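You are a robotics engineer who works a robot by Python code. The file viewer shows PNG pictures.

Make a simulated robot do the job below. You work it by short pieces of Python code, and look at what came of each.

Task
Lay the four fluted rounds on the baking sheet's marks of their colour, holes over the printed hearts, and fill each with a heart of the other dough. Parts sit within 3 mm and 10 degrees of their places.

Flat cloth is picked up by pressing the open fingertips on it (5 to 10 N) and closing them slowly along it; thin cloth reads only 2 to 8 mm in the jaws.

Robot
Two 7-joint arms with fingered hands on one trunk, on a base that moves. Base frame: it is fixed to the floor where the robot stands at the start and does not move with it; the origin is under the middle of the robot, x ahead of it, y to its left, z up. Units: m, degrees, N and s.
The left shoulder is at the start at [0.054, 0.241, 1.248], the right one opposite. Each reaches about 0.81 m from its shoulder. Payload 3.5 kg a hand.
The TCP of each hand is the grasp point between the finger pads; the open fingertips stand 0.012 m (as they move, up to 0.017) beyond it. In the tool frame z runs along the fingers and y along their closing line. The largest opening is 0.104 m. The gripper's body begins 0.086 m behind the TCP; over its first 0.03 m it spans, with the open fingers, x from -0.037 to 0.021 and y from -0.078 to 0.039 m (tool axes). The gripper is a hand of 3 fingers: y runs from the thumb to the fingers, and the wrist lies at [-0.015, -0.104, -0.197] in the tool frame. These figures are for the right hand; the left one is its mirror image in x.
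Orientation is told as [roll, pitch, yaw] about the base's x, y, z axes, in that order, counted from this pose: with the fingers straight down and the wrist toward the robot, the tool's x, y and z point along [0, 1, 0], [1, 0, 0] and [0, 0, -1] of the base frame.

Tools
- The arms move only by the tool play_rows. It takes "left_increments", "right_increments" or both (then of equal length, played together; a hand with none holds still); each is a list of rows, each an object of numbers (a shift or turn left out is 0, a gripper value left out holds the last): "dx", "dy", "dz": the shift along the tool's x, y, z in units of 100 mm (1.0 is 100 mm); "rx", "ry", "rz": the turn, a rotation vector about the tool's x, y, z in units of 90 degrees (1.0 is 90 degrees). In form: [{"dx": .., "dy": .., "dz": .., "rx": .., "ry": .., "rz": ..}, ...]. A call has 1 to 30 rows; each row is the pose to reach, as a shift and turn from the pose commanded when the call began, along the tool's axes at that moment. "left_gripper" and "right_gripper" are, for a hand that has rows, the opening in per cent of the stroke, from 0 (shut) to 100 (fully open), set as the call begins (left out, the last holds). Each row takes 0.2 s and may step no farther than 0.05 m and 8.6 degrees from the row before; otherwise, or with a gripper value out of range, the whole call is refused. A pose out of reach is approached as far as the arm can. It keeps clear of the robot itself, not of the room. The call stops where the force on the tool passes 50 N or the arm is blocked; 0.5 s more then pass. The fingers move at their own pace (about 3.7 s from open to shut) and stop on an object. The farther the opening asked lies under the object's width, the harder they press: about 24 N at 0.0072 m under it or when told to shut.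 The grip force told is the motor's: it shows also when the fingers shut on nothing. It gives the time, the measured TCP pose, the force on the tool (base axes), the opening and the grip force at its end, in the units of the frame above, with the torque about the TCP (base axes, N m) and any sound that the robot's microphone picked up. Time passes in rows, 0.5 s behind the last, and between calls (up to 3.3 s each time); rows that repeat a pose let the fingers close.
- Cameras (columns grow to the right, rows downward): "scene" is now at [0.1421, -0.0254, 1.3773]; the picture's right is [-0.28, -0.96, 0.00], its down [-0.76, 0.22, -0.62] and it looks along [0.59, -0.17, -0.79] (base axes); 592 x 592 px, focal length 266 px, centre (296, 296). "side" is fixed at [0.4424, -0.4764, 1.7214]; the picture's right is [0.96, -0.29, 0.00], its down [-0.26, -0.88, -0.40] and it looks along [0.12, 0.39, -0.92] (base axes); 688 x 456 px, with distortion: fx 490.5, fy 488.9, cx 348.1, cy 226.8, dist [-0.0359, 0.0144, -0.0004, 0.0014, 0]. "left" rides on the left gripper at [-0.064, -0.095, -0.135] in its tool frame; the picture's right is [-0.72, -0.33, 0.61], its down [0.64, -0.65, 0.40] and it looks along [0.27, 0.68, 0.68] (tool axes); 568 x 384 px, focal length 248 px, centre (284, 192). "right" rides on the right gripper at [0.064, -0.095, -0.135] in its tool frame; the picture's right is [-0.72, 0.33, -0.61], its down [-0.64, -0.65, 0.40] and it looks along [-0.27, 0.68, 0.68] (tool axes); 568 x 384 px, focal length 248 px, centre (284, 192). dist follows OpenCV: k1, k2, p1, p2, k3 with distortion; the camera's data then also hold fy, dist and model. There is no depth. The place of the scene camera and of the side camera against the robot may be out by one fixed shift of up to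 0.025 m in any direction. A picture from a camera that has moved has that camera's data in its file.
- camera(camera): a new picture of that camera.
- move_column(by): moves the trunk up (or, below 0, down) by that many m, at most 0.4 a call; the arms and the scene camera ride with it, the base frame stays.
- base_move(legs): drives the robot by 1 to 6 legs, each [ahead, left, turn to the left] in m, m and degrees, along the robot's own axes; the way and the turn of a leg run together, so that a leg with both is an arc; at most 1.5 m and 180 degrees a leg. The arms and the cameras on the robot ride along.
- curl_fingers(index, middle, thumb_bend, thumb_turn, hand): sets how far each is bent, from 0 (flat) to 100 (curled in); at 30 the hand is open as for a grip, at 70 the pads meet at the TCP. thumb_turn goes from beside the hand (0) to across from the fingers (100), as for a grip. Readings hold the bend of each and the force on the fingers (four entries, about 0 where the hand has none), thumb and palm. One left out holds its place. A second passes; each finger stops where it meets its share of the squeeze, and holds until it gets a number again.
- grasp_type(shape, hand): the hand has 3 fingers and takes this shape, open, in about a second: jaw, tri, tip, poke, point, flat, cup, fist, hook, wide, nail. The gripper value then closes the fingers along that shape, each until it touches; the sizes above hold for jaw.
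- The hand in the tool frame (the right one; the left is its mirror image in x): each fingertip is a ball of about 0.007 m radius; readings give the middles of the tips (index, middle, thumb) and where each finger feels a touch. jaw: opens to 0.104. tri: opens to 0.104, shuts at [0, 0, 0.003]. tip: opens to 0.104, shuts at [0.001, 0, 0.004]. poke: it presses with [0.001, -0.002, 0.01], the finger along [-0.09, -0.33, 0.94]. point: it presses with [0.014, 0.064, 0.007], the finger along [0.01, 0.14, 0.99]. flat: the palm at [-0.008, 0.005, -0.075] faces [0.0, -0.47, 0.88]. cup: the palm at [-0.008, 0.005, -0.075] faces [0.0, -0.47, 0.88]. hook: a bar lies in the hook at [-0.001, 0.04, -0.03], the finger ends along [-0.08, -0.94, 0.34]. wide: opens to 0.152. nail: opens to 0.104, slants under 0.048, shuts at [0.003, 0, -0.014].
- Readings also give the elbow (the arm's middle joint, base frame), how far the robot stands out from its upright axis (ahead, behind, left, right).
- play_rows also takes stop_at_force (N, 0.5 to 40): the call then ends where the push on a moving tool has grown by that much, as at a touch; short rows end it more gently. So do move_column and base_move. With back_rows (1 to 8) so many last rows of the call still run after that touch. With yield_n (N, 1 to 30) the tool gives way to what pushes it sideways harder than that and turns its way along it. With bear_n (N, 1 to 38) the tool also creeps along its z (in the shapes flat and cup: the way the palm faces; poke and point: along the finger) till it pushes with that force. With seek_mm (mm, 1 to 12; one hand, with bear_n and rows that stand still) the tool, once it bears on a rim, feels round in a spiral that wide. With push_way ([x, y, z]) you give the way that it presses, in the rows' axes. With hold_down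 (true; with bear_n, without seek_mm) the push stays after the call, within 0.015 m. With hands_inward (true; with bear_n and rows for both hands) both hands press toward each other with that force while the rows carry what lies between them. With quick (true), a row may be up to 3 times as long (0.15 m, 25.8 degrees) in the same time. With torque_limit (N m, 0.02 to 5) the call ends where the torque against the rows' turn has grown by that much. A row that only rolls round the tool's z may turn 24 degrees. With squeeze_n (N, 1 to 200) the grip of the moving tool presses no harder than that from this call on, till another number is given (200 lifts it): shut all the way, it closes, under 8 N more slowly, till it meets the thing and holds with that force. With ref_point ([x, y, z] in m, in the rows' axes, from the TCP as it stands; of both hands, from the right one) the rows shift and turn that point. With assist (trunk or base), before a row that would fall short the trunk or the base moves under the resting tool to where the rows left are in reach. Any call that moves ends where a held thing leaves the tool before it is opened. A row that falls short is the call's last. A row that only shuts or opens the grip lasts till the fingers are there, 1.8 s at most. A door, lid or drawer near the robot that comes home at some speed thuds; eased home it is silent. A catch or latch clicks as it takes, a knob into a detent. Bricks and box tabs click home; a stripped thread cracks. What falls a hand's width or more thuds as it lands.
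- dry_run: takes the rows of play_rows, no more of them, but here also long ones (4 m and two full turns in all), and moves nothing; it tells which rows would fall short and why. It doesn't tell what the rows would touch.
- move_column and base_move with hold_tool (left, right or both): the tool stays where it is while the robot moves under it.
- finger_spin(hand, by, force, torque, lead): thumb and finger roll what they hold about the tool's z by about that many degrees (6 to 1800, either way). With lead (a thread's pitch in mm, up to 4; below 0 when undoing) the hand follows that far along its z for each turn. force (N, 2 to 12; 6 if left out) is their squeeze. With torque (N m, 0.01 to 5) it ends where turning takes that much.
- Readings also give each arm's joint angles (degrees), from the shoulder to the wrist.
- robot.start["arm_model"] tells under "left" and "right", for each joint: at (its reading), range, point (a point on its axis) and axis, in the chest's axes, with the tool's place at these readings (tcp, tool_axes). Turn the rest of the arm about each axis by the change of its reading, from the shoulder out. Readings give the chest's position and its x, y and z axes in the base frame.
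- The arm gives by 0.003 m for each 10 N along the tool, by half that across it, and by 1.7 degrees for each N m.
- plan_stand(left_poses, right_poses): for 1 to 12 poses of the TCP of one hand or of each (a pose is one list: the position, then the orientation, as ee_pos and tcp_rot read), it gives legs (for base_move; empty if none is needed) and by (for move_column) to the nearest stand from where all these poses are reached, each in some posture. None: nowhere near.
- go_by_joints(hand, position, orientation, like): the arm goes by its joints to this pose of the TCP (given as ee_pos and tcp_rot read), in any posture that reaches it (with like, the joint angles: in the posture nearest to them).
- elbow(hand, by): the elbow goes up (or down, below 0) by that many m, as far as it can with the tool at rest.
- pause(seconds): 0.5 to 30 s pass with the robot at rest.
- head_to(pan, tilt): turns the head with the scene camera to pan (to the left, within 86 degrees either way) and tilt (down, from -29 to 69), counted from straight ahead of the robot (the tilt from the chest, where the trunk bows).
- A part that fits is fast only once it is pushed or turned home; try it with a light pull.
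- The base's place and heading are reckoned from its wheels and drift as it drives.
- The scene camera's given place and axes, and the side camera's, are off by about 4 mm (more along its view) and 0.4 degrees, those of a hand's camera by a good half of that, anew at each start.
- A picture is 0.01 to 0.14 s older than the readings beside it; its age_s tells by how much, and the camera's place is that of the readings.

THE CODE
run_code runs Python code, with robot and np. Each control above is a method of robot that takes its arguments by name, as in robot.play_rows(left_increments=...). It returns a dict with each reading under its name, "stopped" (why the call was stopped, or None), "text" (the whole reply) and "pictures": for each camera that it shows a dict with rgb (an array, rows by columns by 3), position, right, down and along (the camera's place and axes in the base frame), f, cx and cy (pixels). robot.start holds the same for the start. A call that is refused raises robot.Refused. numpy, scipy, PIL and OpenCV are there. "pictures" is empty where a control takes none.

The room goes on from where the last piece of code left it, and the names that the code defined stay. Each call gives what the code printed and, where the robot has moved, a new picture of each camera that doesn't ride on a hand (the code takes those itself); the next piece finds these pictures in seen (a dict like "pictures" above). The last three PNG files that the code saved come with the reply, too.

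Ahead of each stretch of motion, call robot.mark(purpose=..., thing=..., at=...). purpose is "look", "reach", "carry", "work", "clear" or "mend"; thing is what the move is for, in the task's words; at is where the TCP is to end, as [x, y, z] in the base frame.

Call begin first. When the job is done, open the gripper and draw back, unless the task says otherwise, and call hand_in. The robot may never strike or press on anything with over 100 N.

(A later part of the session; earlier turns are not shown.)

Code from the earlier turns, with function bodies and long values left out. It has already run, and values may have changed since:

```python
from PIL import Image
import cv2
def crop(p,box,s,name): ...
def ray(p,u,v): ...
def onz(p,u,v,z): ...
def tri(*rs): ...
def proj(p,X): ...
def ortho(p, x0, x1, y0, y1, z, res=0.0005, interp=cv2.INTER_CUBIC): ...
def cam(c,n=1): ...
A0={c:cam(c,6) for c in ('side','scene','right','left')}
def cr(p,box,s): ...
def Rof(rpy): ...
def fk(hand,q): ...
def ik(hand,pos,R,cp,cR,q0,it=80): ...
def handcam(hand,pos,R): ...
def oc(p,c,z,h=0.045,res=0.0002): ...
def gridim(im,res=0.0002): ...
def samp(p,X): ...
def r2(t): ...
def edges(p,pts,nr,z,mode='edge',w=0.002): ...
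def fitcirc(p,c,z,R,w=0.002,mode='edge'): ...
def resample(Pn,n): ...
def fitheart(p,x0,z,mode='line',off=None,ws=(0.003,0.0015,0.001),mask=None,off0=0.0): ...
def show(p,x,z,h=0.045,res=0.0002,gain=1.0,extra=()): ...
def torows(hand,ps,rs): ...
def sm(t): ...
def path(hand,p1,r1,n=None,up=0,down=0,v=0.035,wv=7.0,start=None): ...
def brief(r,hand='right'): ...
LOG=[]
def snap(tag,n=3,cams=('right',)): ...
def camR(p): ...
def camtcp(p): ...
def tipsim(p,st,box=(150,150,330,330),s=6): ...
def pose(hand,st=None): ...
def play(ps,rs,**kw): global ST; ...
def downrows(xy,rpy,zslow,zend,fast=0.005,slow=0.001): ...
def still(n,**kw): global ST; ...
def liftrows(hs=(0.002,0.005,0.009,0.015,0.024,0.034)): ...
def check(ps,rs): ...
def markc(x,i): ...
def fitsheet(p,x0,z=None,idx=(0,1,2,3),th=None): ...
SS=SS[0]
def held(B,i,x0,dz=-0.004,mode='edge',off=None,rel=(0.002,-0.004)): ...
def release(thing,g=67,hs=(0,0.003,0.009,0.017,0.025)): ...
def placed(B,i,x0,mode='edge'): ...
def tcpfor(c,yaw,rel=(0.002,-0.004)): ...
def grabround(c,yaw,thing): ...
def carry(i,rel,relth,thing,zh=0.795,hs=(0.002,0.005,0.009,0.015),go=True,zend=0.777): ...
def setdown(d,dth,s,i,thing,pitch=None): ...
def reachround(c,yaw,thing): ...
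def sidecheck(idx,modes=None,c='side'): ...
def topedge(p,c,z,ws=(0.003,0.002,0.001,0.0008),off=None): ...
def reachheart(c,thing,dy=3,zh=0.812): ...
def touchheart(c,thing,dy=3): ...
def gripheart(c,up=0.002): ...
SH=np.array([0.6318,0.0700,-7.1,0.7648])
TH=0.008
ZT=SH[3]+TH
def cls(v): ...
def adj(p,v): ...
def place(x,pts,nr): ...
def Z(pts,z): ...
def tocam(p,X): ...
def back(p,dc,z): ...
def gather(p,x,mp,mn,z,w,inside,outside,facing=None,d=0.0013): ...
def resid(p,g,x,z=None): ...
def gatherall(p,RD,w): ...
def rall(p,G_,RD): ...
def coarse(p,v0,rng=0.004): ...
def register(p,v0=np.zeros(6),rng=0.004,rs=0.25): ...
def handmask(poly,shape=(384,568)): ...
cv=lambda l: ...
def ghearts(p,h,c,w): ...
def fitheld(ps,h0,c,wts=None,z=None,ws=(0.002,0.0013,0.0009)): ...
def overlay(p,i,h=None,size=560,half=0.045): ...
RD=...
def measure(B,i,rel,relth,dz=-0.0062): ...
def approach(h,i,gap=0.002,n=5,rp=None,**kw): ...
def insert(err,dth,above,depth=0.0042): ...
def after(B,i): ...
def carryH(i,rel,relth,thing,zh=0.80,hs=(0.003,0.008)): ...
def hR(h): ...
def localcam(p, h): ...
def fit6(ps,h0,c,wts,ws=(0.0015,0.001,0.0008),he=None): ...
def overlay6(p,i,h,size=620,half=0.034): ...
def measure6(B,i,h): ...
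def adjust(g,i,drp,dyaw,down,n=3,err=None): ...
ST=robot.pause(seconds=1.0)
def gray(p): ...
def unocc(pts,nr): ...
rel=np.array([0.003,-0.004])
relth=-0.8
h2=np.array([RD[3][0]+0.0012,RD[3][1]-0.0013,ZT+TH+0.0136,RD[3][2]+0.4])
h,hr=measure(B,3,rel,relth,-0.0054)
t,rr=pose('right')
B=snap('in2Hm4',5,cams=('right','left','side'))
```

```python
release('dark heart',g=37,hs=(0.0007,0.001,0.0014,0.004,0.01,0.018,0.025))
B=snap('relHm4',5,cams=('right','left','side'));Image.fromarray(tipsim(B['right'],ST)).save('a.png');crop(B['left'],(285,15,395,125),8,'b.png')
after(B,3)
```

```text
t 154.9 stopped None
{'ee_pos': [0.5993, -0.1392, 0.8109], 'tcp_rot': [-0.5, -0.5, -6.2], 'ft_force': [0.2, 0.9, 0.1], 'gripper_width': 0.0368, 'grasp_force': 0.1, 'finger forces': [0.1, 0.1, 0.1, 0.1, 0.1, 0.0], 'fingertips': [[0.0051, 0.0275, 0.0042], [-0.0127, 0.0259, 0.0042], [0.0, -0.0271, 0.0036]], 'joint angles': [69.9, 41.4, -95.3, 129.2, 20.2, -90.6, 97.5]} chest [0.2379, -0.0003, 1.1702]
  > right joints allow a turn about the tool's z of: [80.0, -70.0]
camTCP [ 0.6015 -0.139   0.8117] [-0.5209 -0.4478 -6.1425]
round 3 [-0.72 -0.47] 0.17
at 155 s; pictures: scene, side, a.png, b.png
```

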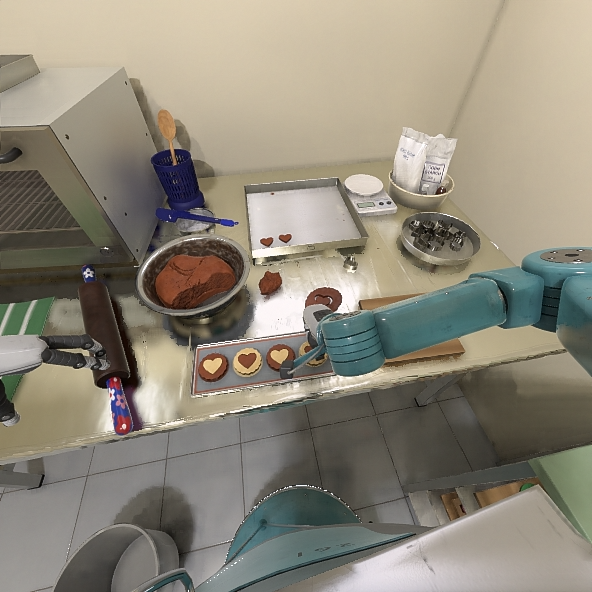

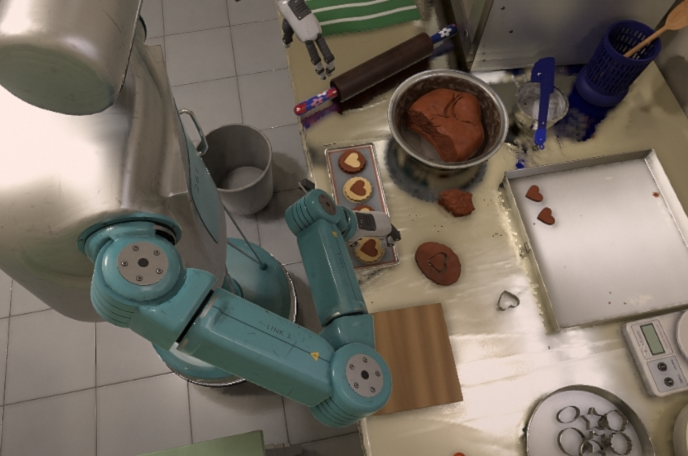

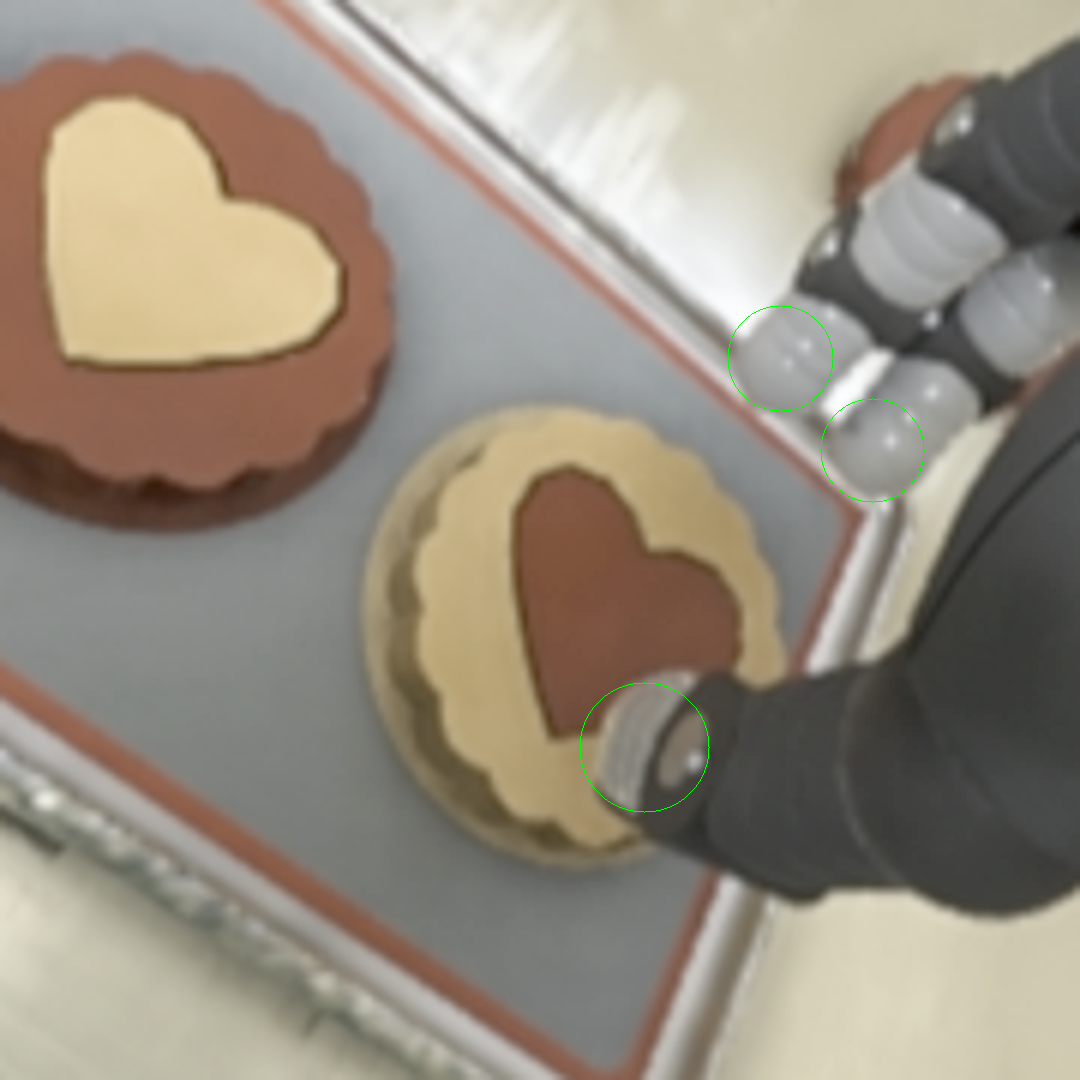

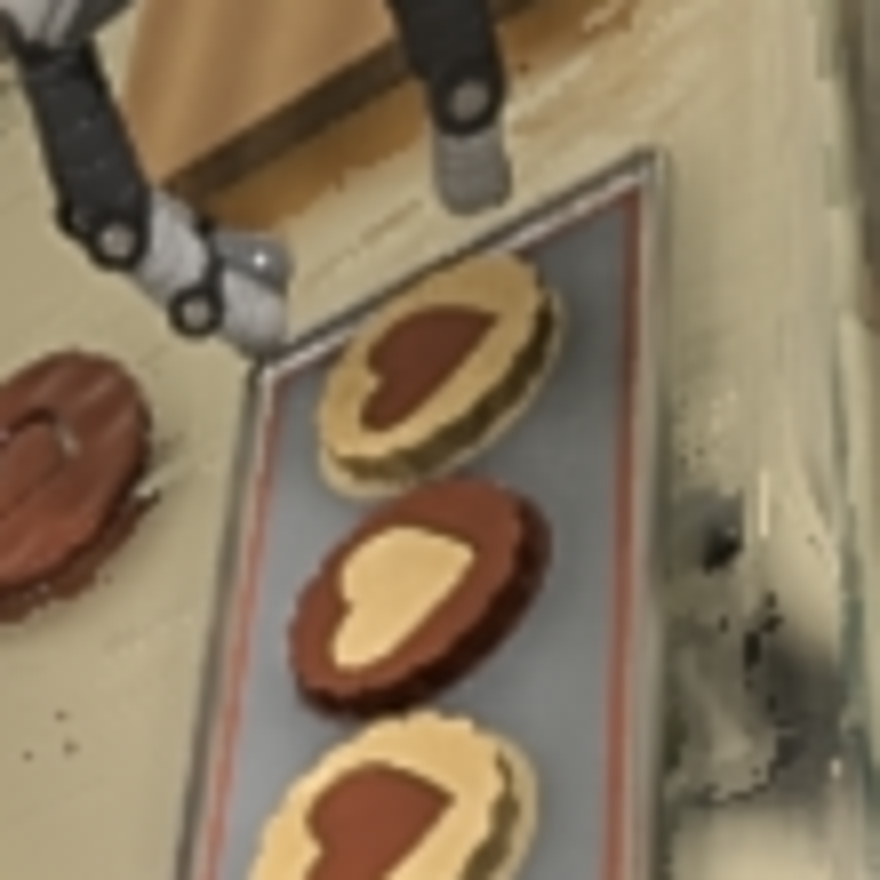

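```python
ps,rs=path('right',[0.57,-0.33,0.92],[0,0,15],up=0.07,down=-0.01,n=12)
assert check(ps,rs)
robot.mark(purpose='clear',thing='baking sheet',at=[0.57,-0.33,0.92])
play(ps,rs,right_gripper=100)
B=snap('final',5,cams=('right','left','side','scene'))
for i in range(4):
    m=fitheart(A0['side'],[*markc(SS,i),SS[2]],SS[3],'edge')[0]
    x=fitheart(B['side'],[*markc(SS,i),SS[2]],SS[3]+0.008,'edge',ws=(0.0025,0.0015,0.001))
    print(i,'heart vs print mm',((x[0][:2]-m[:2])*1000).round(1),'deg',round(x[0][2]-SS[2],1),'| round',((RD[i][:2]-markc(SH,i))*1000).round(1),round(RD[i][2]+7.1,1))
Image.fromarray(np.vstack([ortho(q,0.535,0.675,-0.19,0.13,SS[3]+dz,res=0.00025) for q,dz in ((A0['side'],0),(B['side'],0.008))])).save('a.png')
d_=np.abs(cv2.GaussianBlur(B['side']['fl'],(0,0),0.7)-cv2.GaussianBlur(A0['side']['fl'],(0,0),0.7));Image.fromarray(np.clip(d_*3,0,255).astype(np.uint8)).resize((1376,912)).save('b.png')
crop(B['left'],(270,20,400,200),6,'c.png')
```

```text
t 157.7 stopped None
{'ee_pos': [0.5707, -0.331, 0.9202], 'tcp_rot': [-0.1, 0.1, 14.9], 'ft_force': [0.2, -0.2, -0.1], 'gripper_width': 0.0972, 'grasp_force': 0.1, 'finger forces': [0.0, 0.0, 0.0, 0.1, 0.0, 0.1], 'fingertips': [[0.0064, 0.0558, 0.0042], [-0.011, 0.059, 0.004], [-0.0005, -0.0591, 0.0019]], 'joint angles': [81.2, 95.3, -85.4, 139.0, 57.9, -49.4, 39.9]} chest [0.2377, -0.0003, 1.1704]
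  > right joints allow a turn about the tool's z of: [20.0, -210.0]
camTCP [ 0.5714 -0.3287  0.9198] [-0.0862  0.009  14.8812]
0 heart vs print mm [0.6 0.4] deg 2.9 | round [ 0.5 -0. ] 0.7
1 heart vs print mm [ 0.9 -0.4] deg -0.6 | round [ 1.4 -0.7] 0.3
2 heart vs print mm [0.2 2.1] deg -0.6 | round [0.3 1.2] -0.5
3 heart vs print mm [-1.1 -0.2] deg -0.3 | round [-0.7 -0.5] 0.2
at 158 s; pictures: scene, side, a.png, b.png, c.png
```

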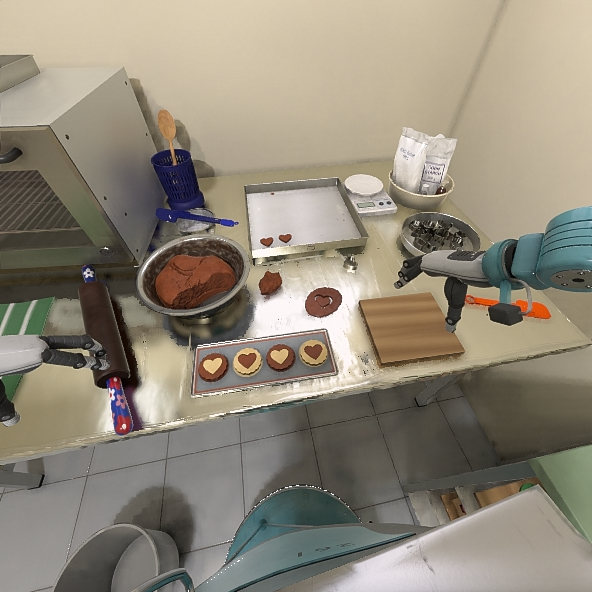

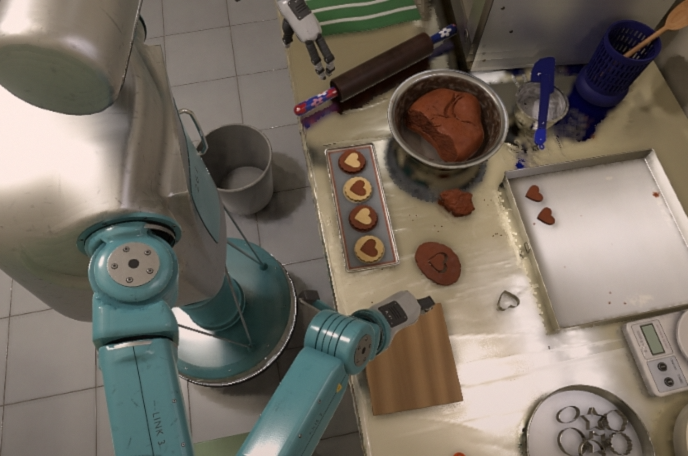

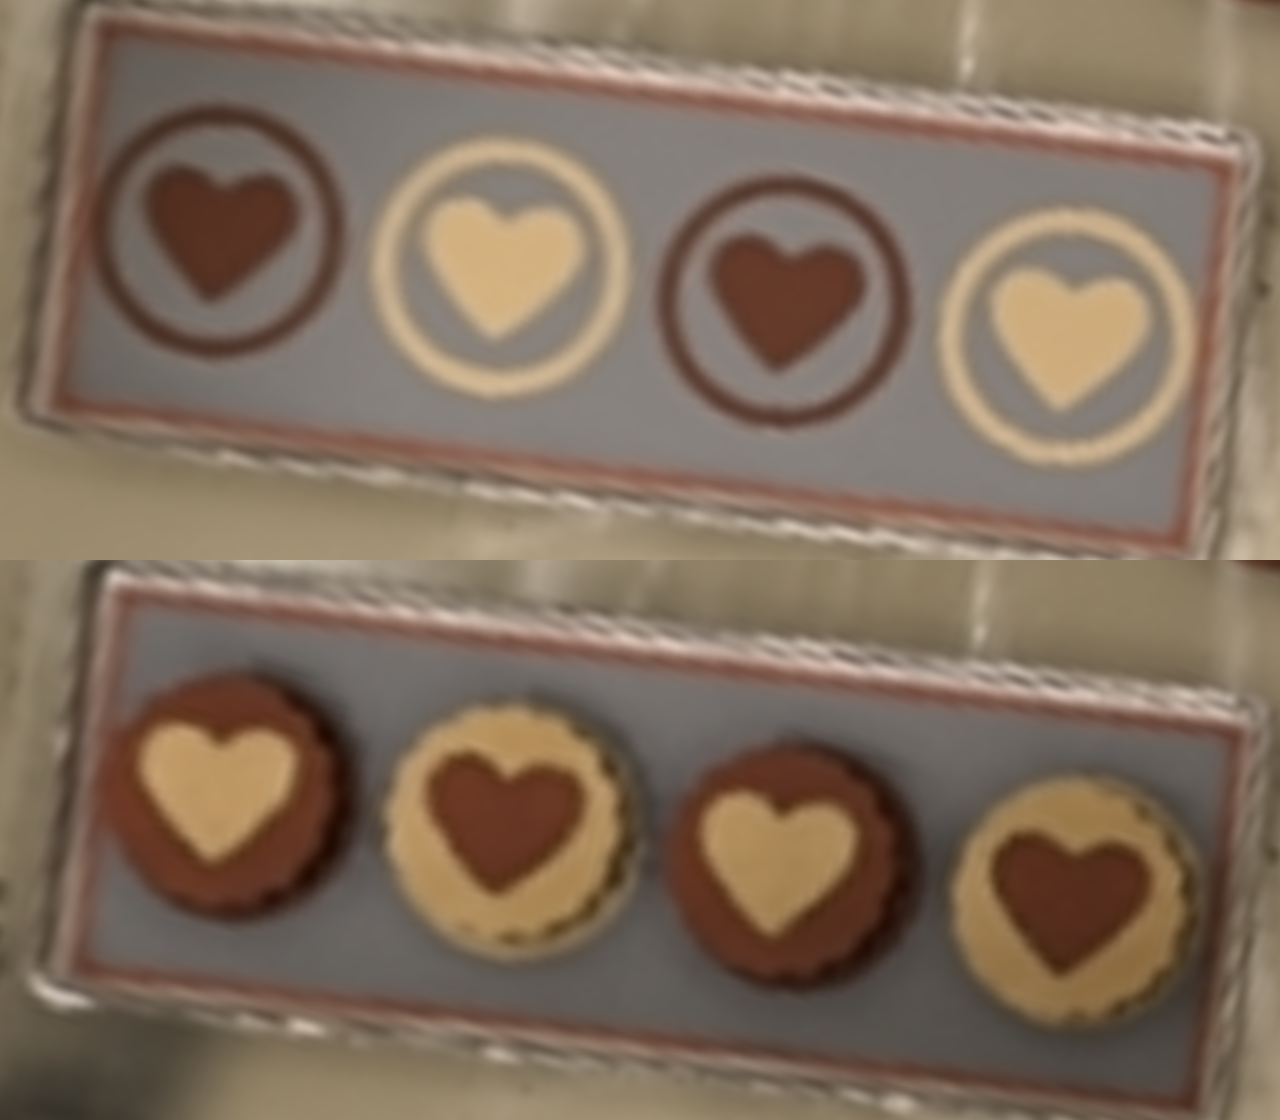

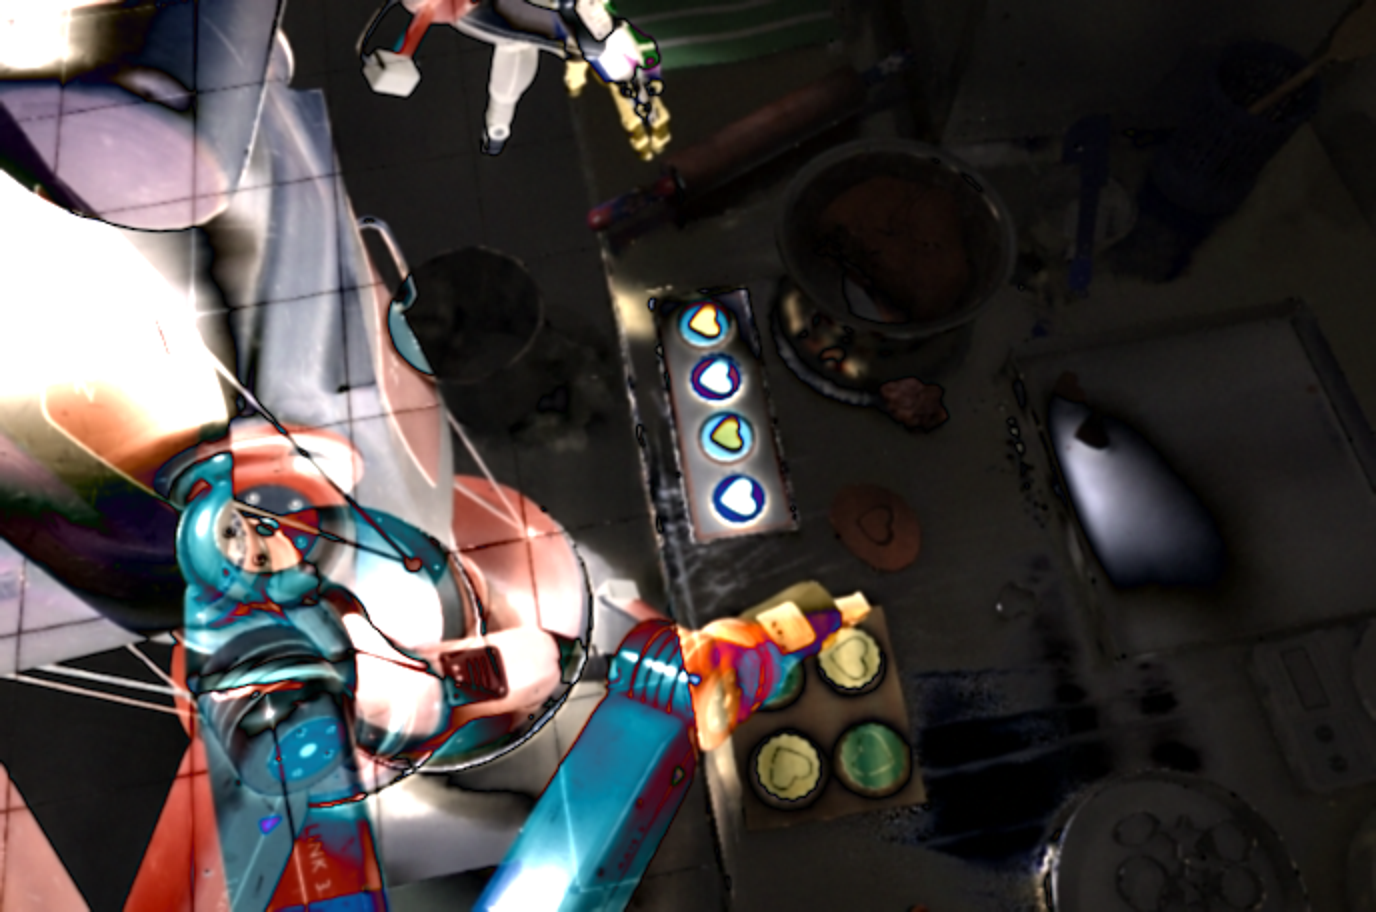

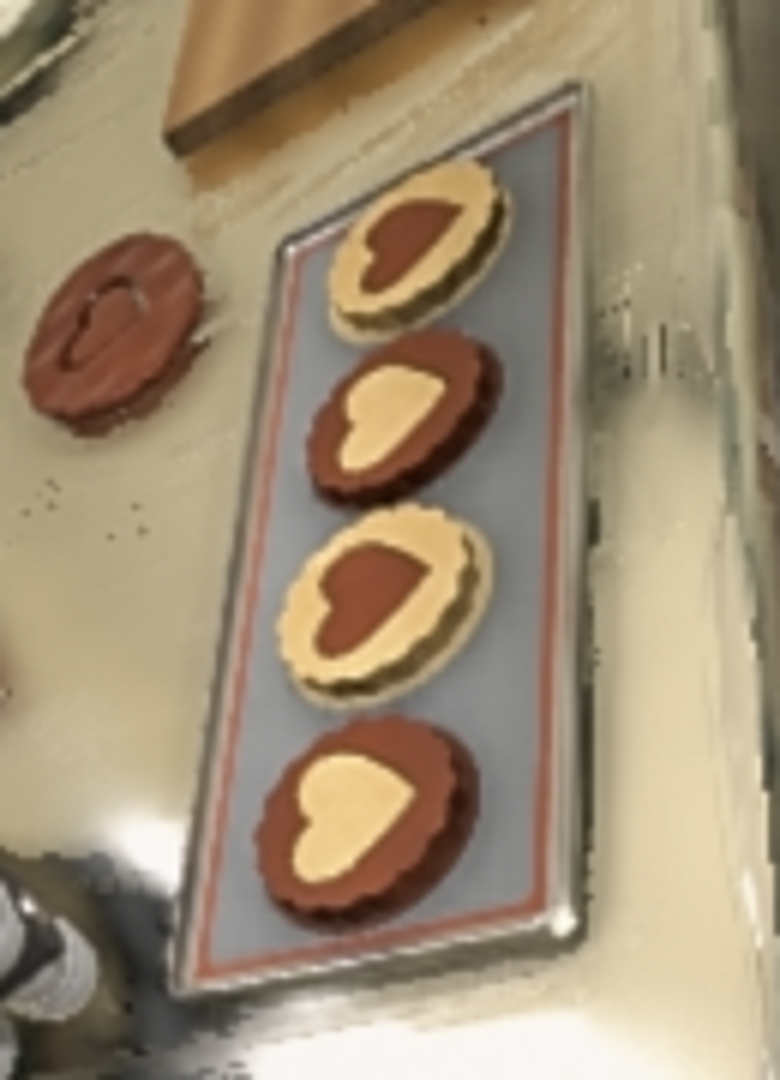

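```python
for tag in ('relHm4','final'):
    p=[b for b in LOG if b['tag']==tag][-1]['right'];q=register(p,rng=0.005)[0]
    for i in range(4):
        try:
            x=fitheart(q,RD[i],ZT,'edge',ws=(0.0015,0.001,0.0008))
            if x[1]>70: print(tag,i,((x[0][:2]-markc(SH,i))*1000).round(1),round(x[0][2]+7.1,1),x[1])
        except Exception as e: pass
```

```text
relHm4 1 [ 1.3 -0.5] 0.4 110
relHm4 2 [0.4 1.8] -0.3 110
relHm4 3 [-0.8 -0.5] 0.4 89
final 1 [ 1.3 -0.4] 0.1 110
final 2 [0.5 2. ] -0.4 110
final 3 [-0.8 -0.2] 0.0 110
at 158 s; pictures: none, as the robot has not moved
```

Request:
hand_in()

```text
Handed in.
```

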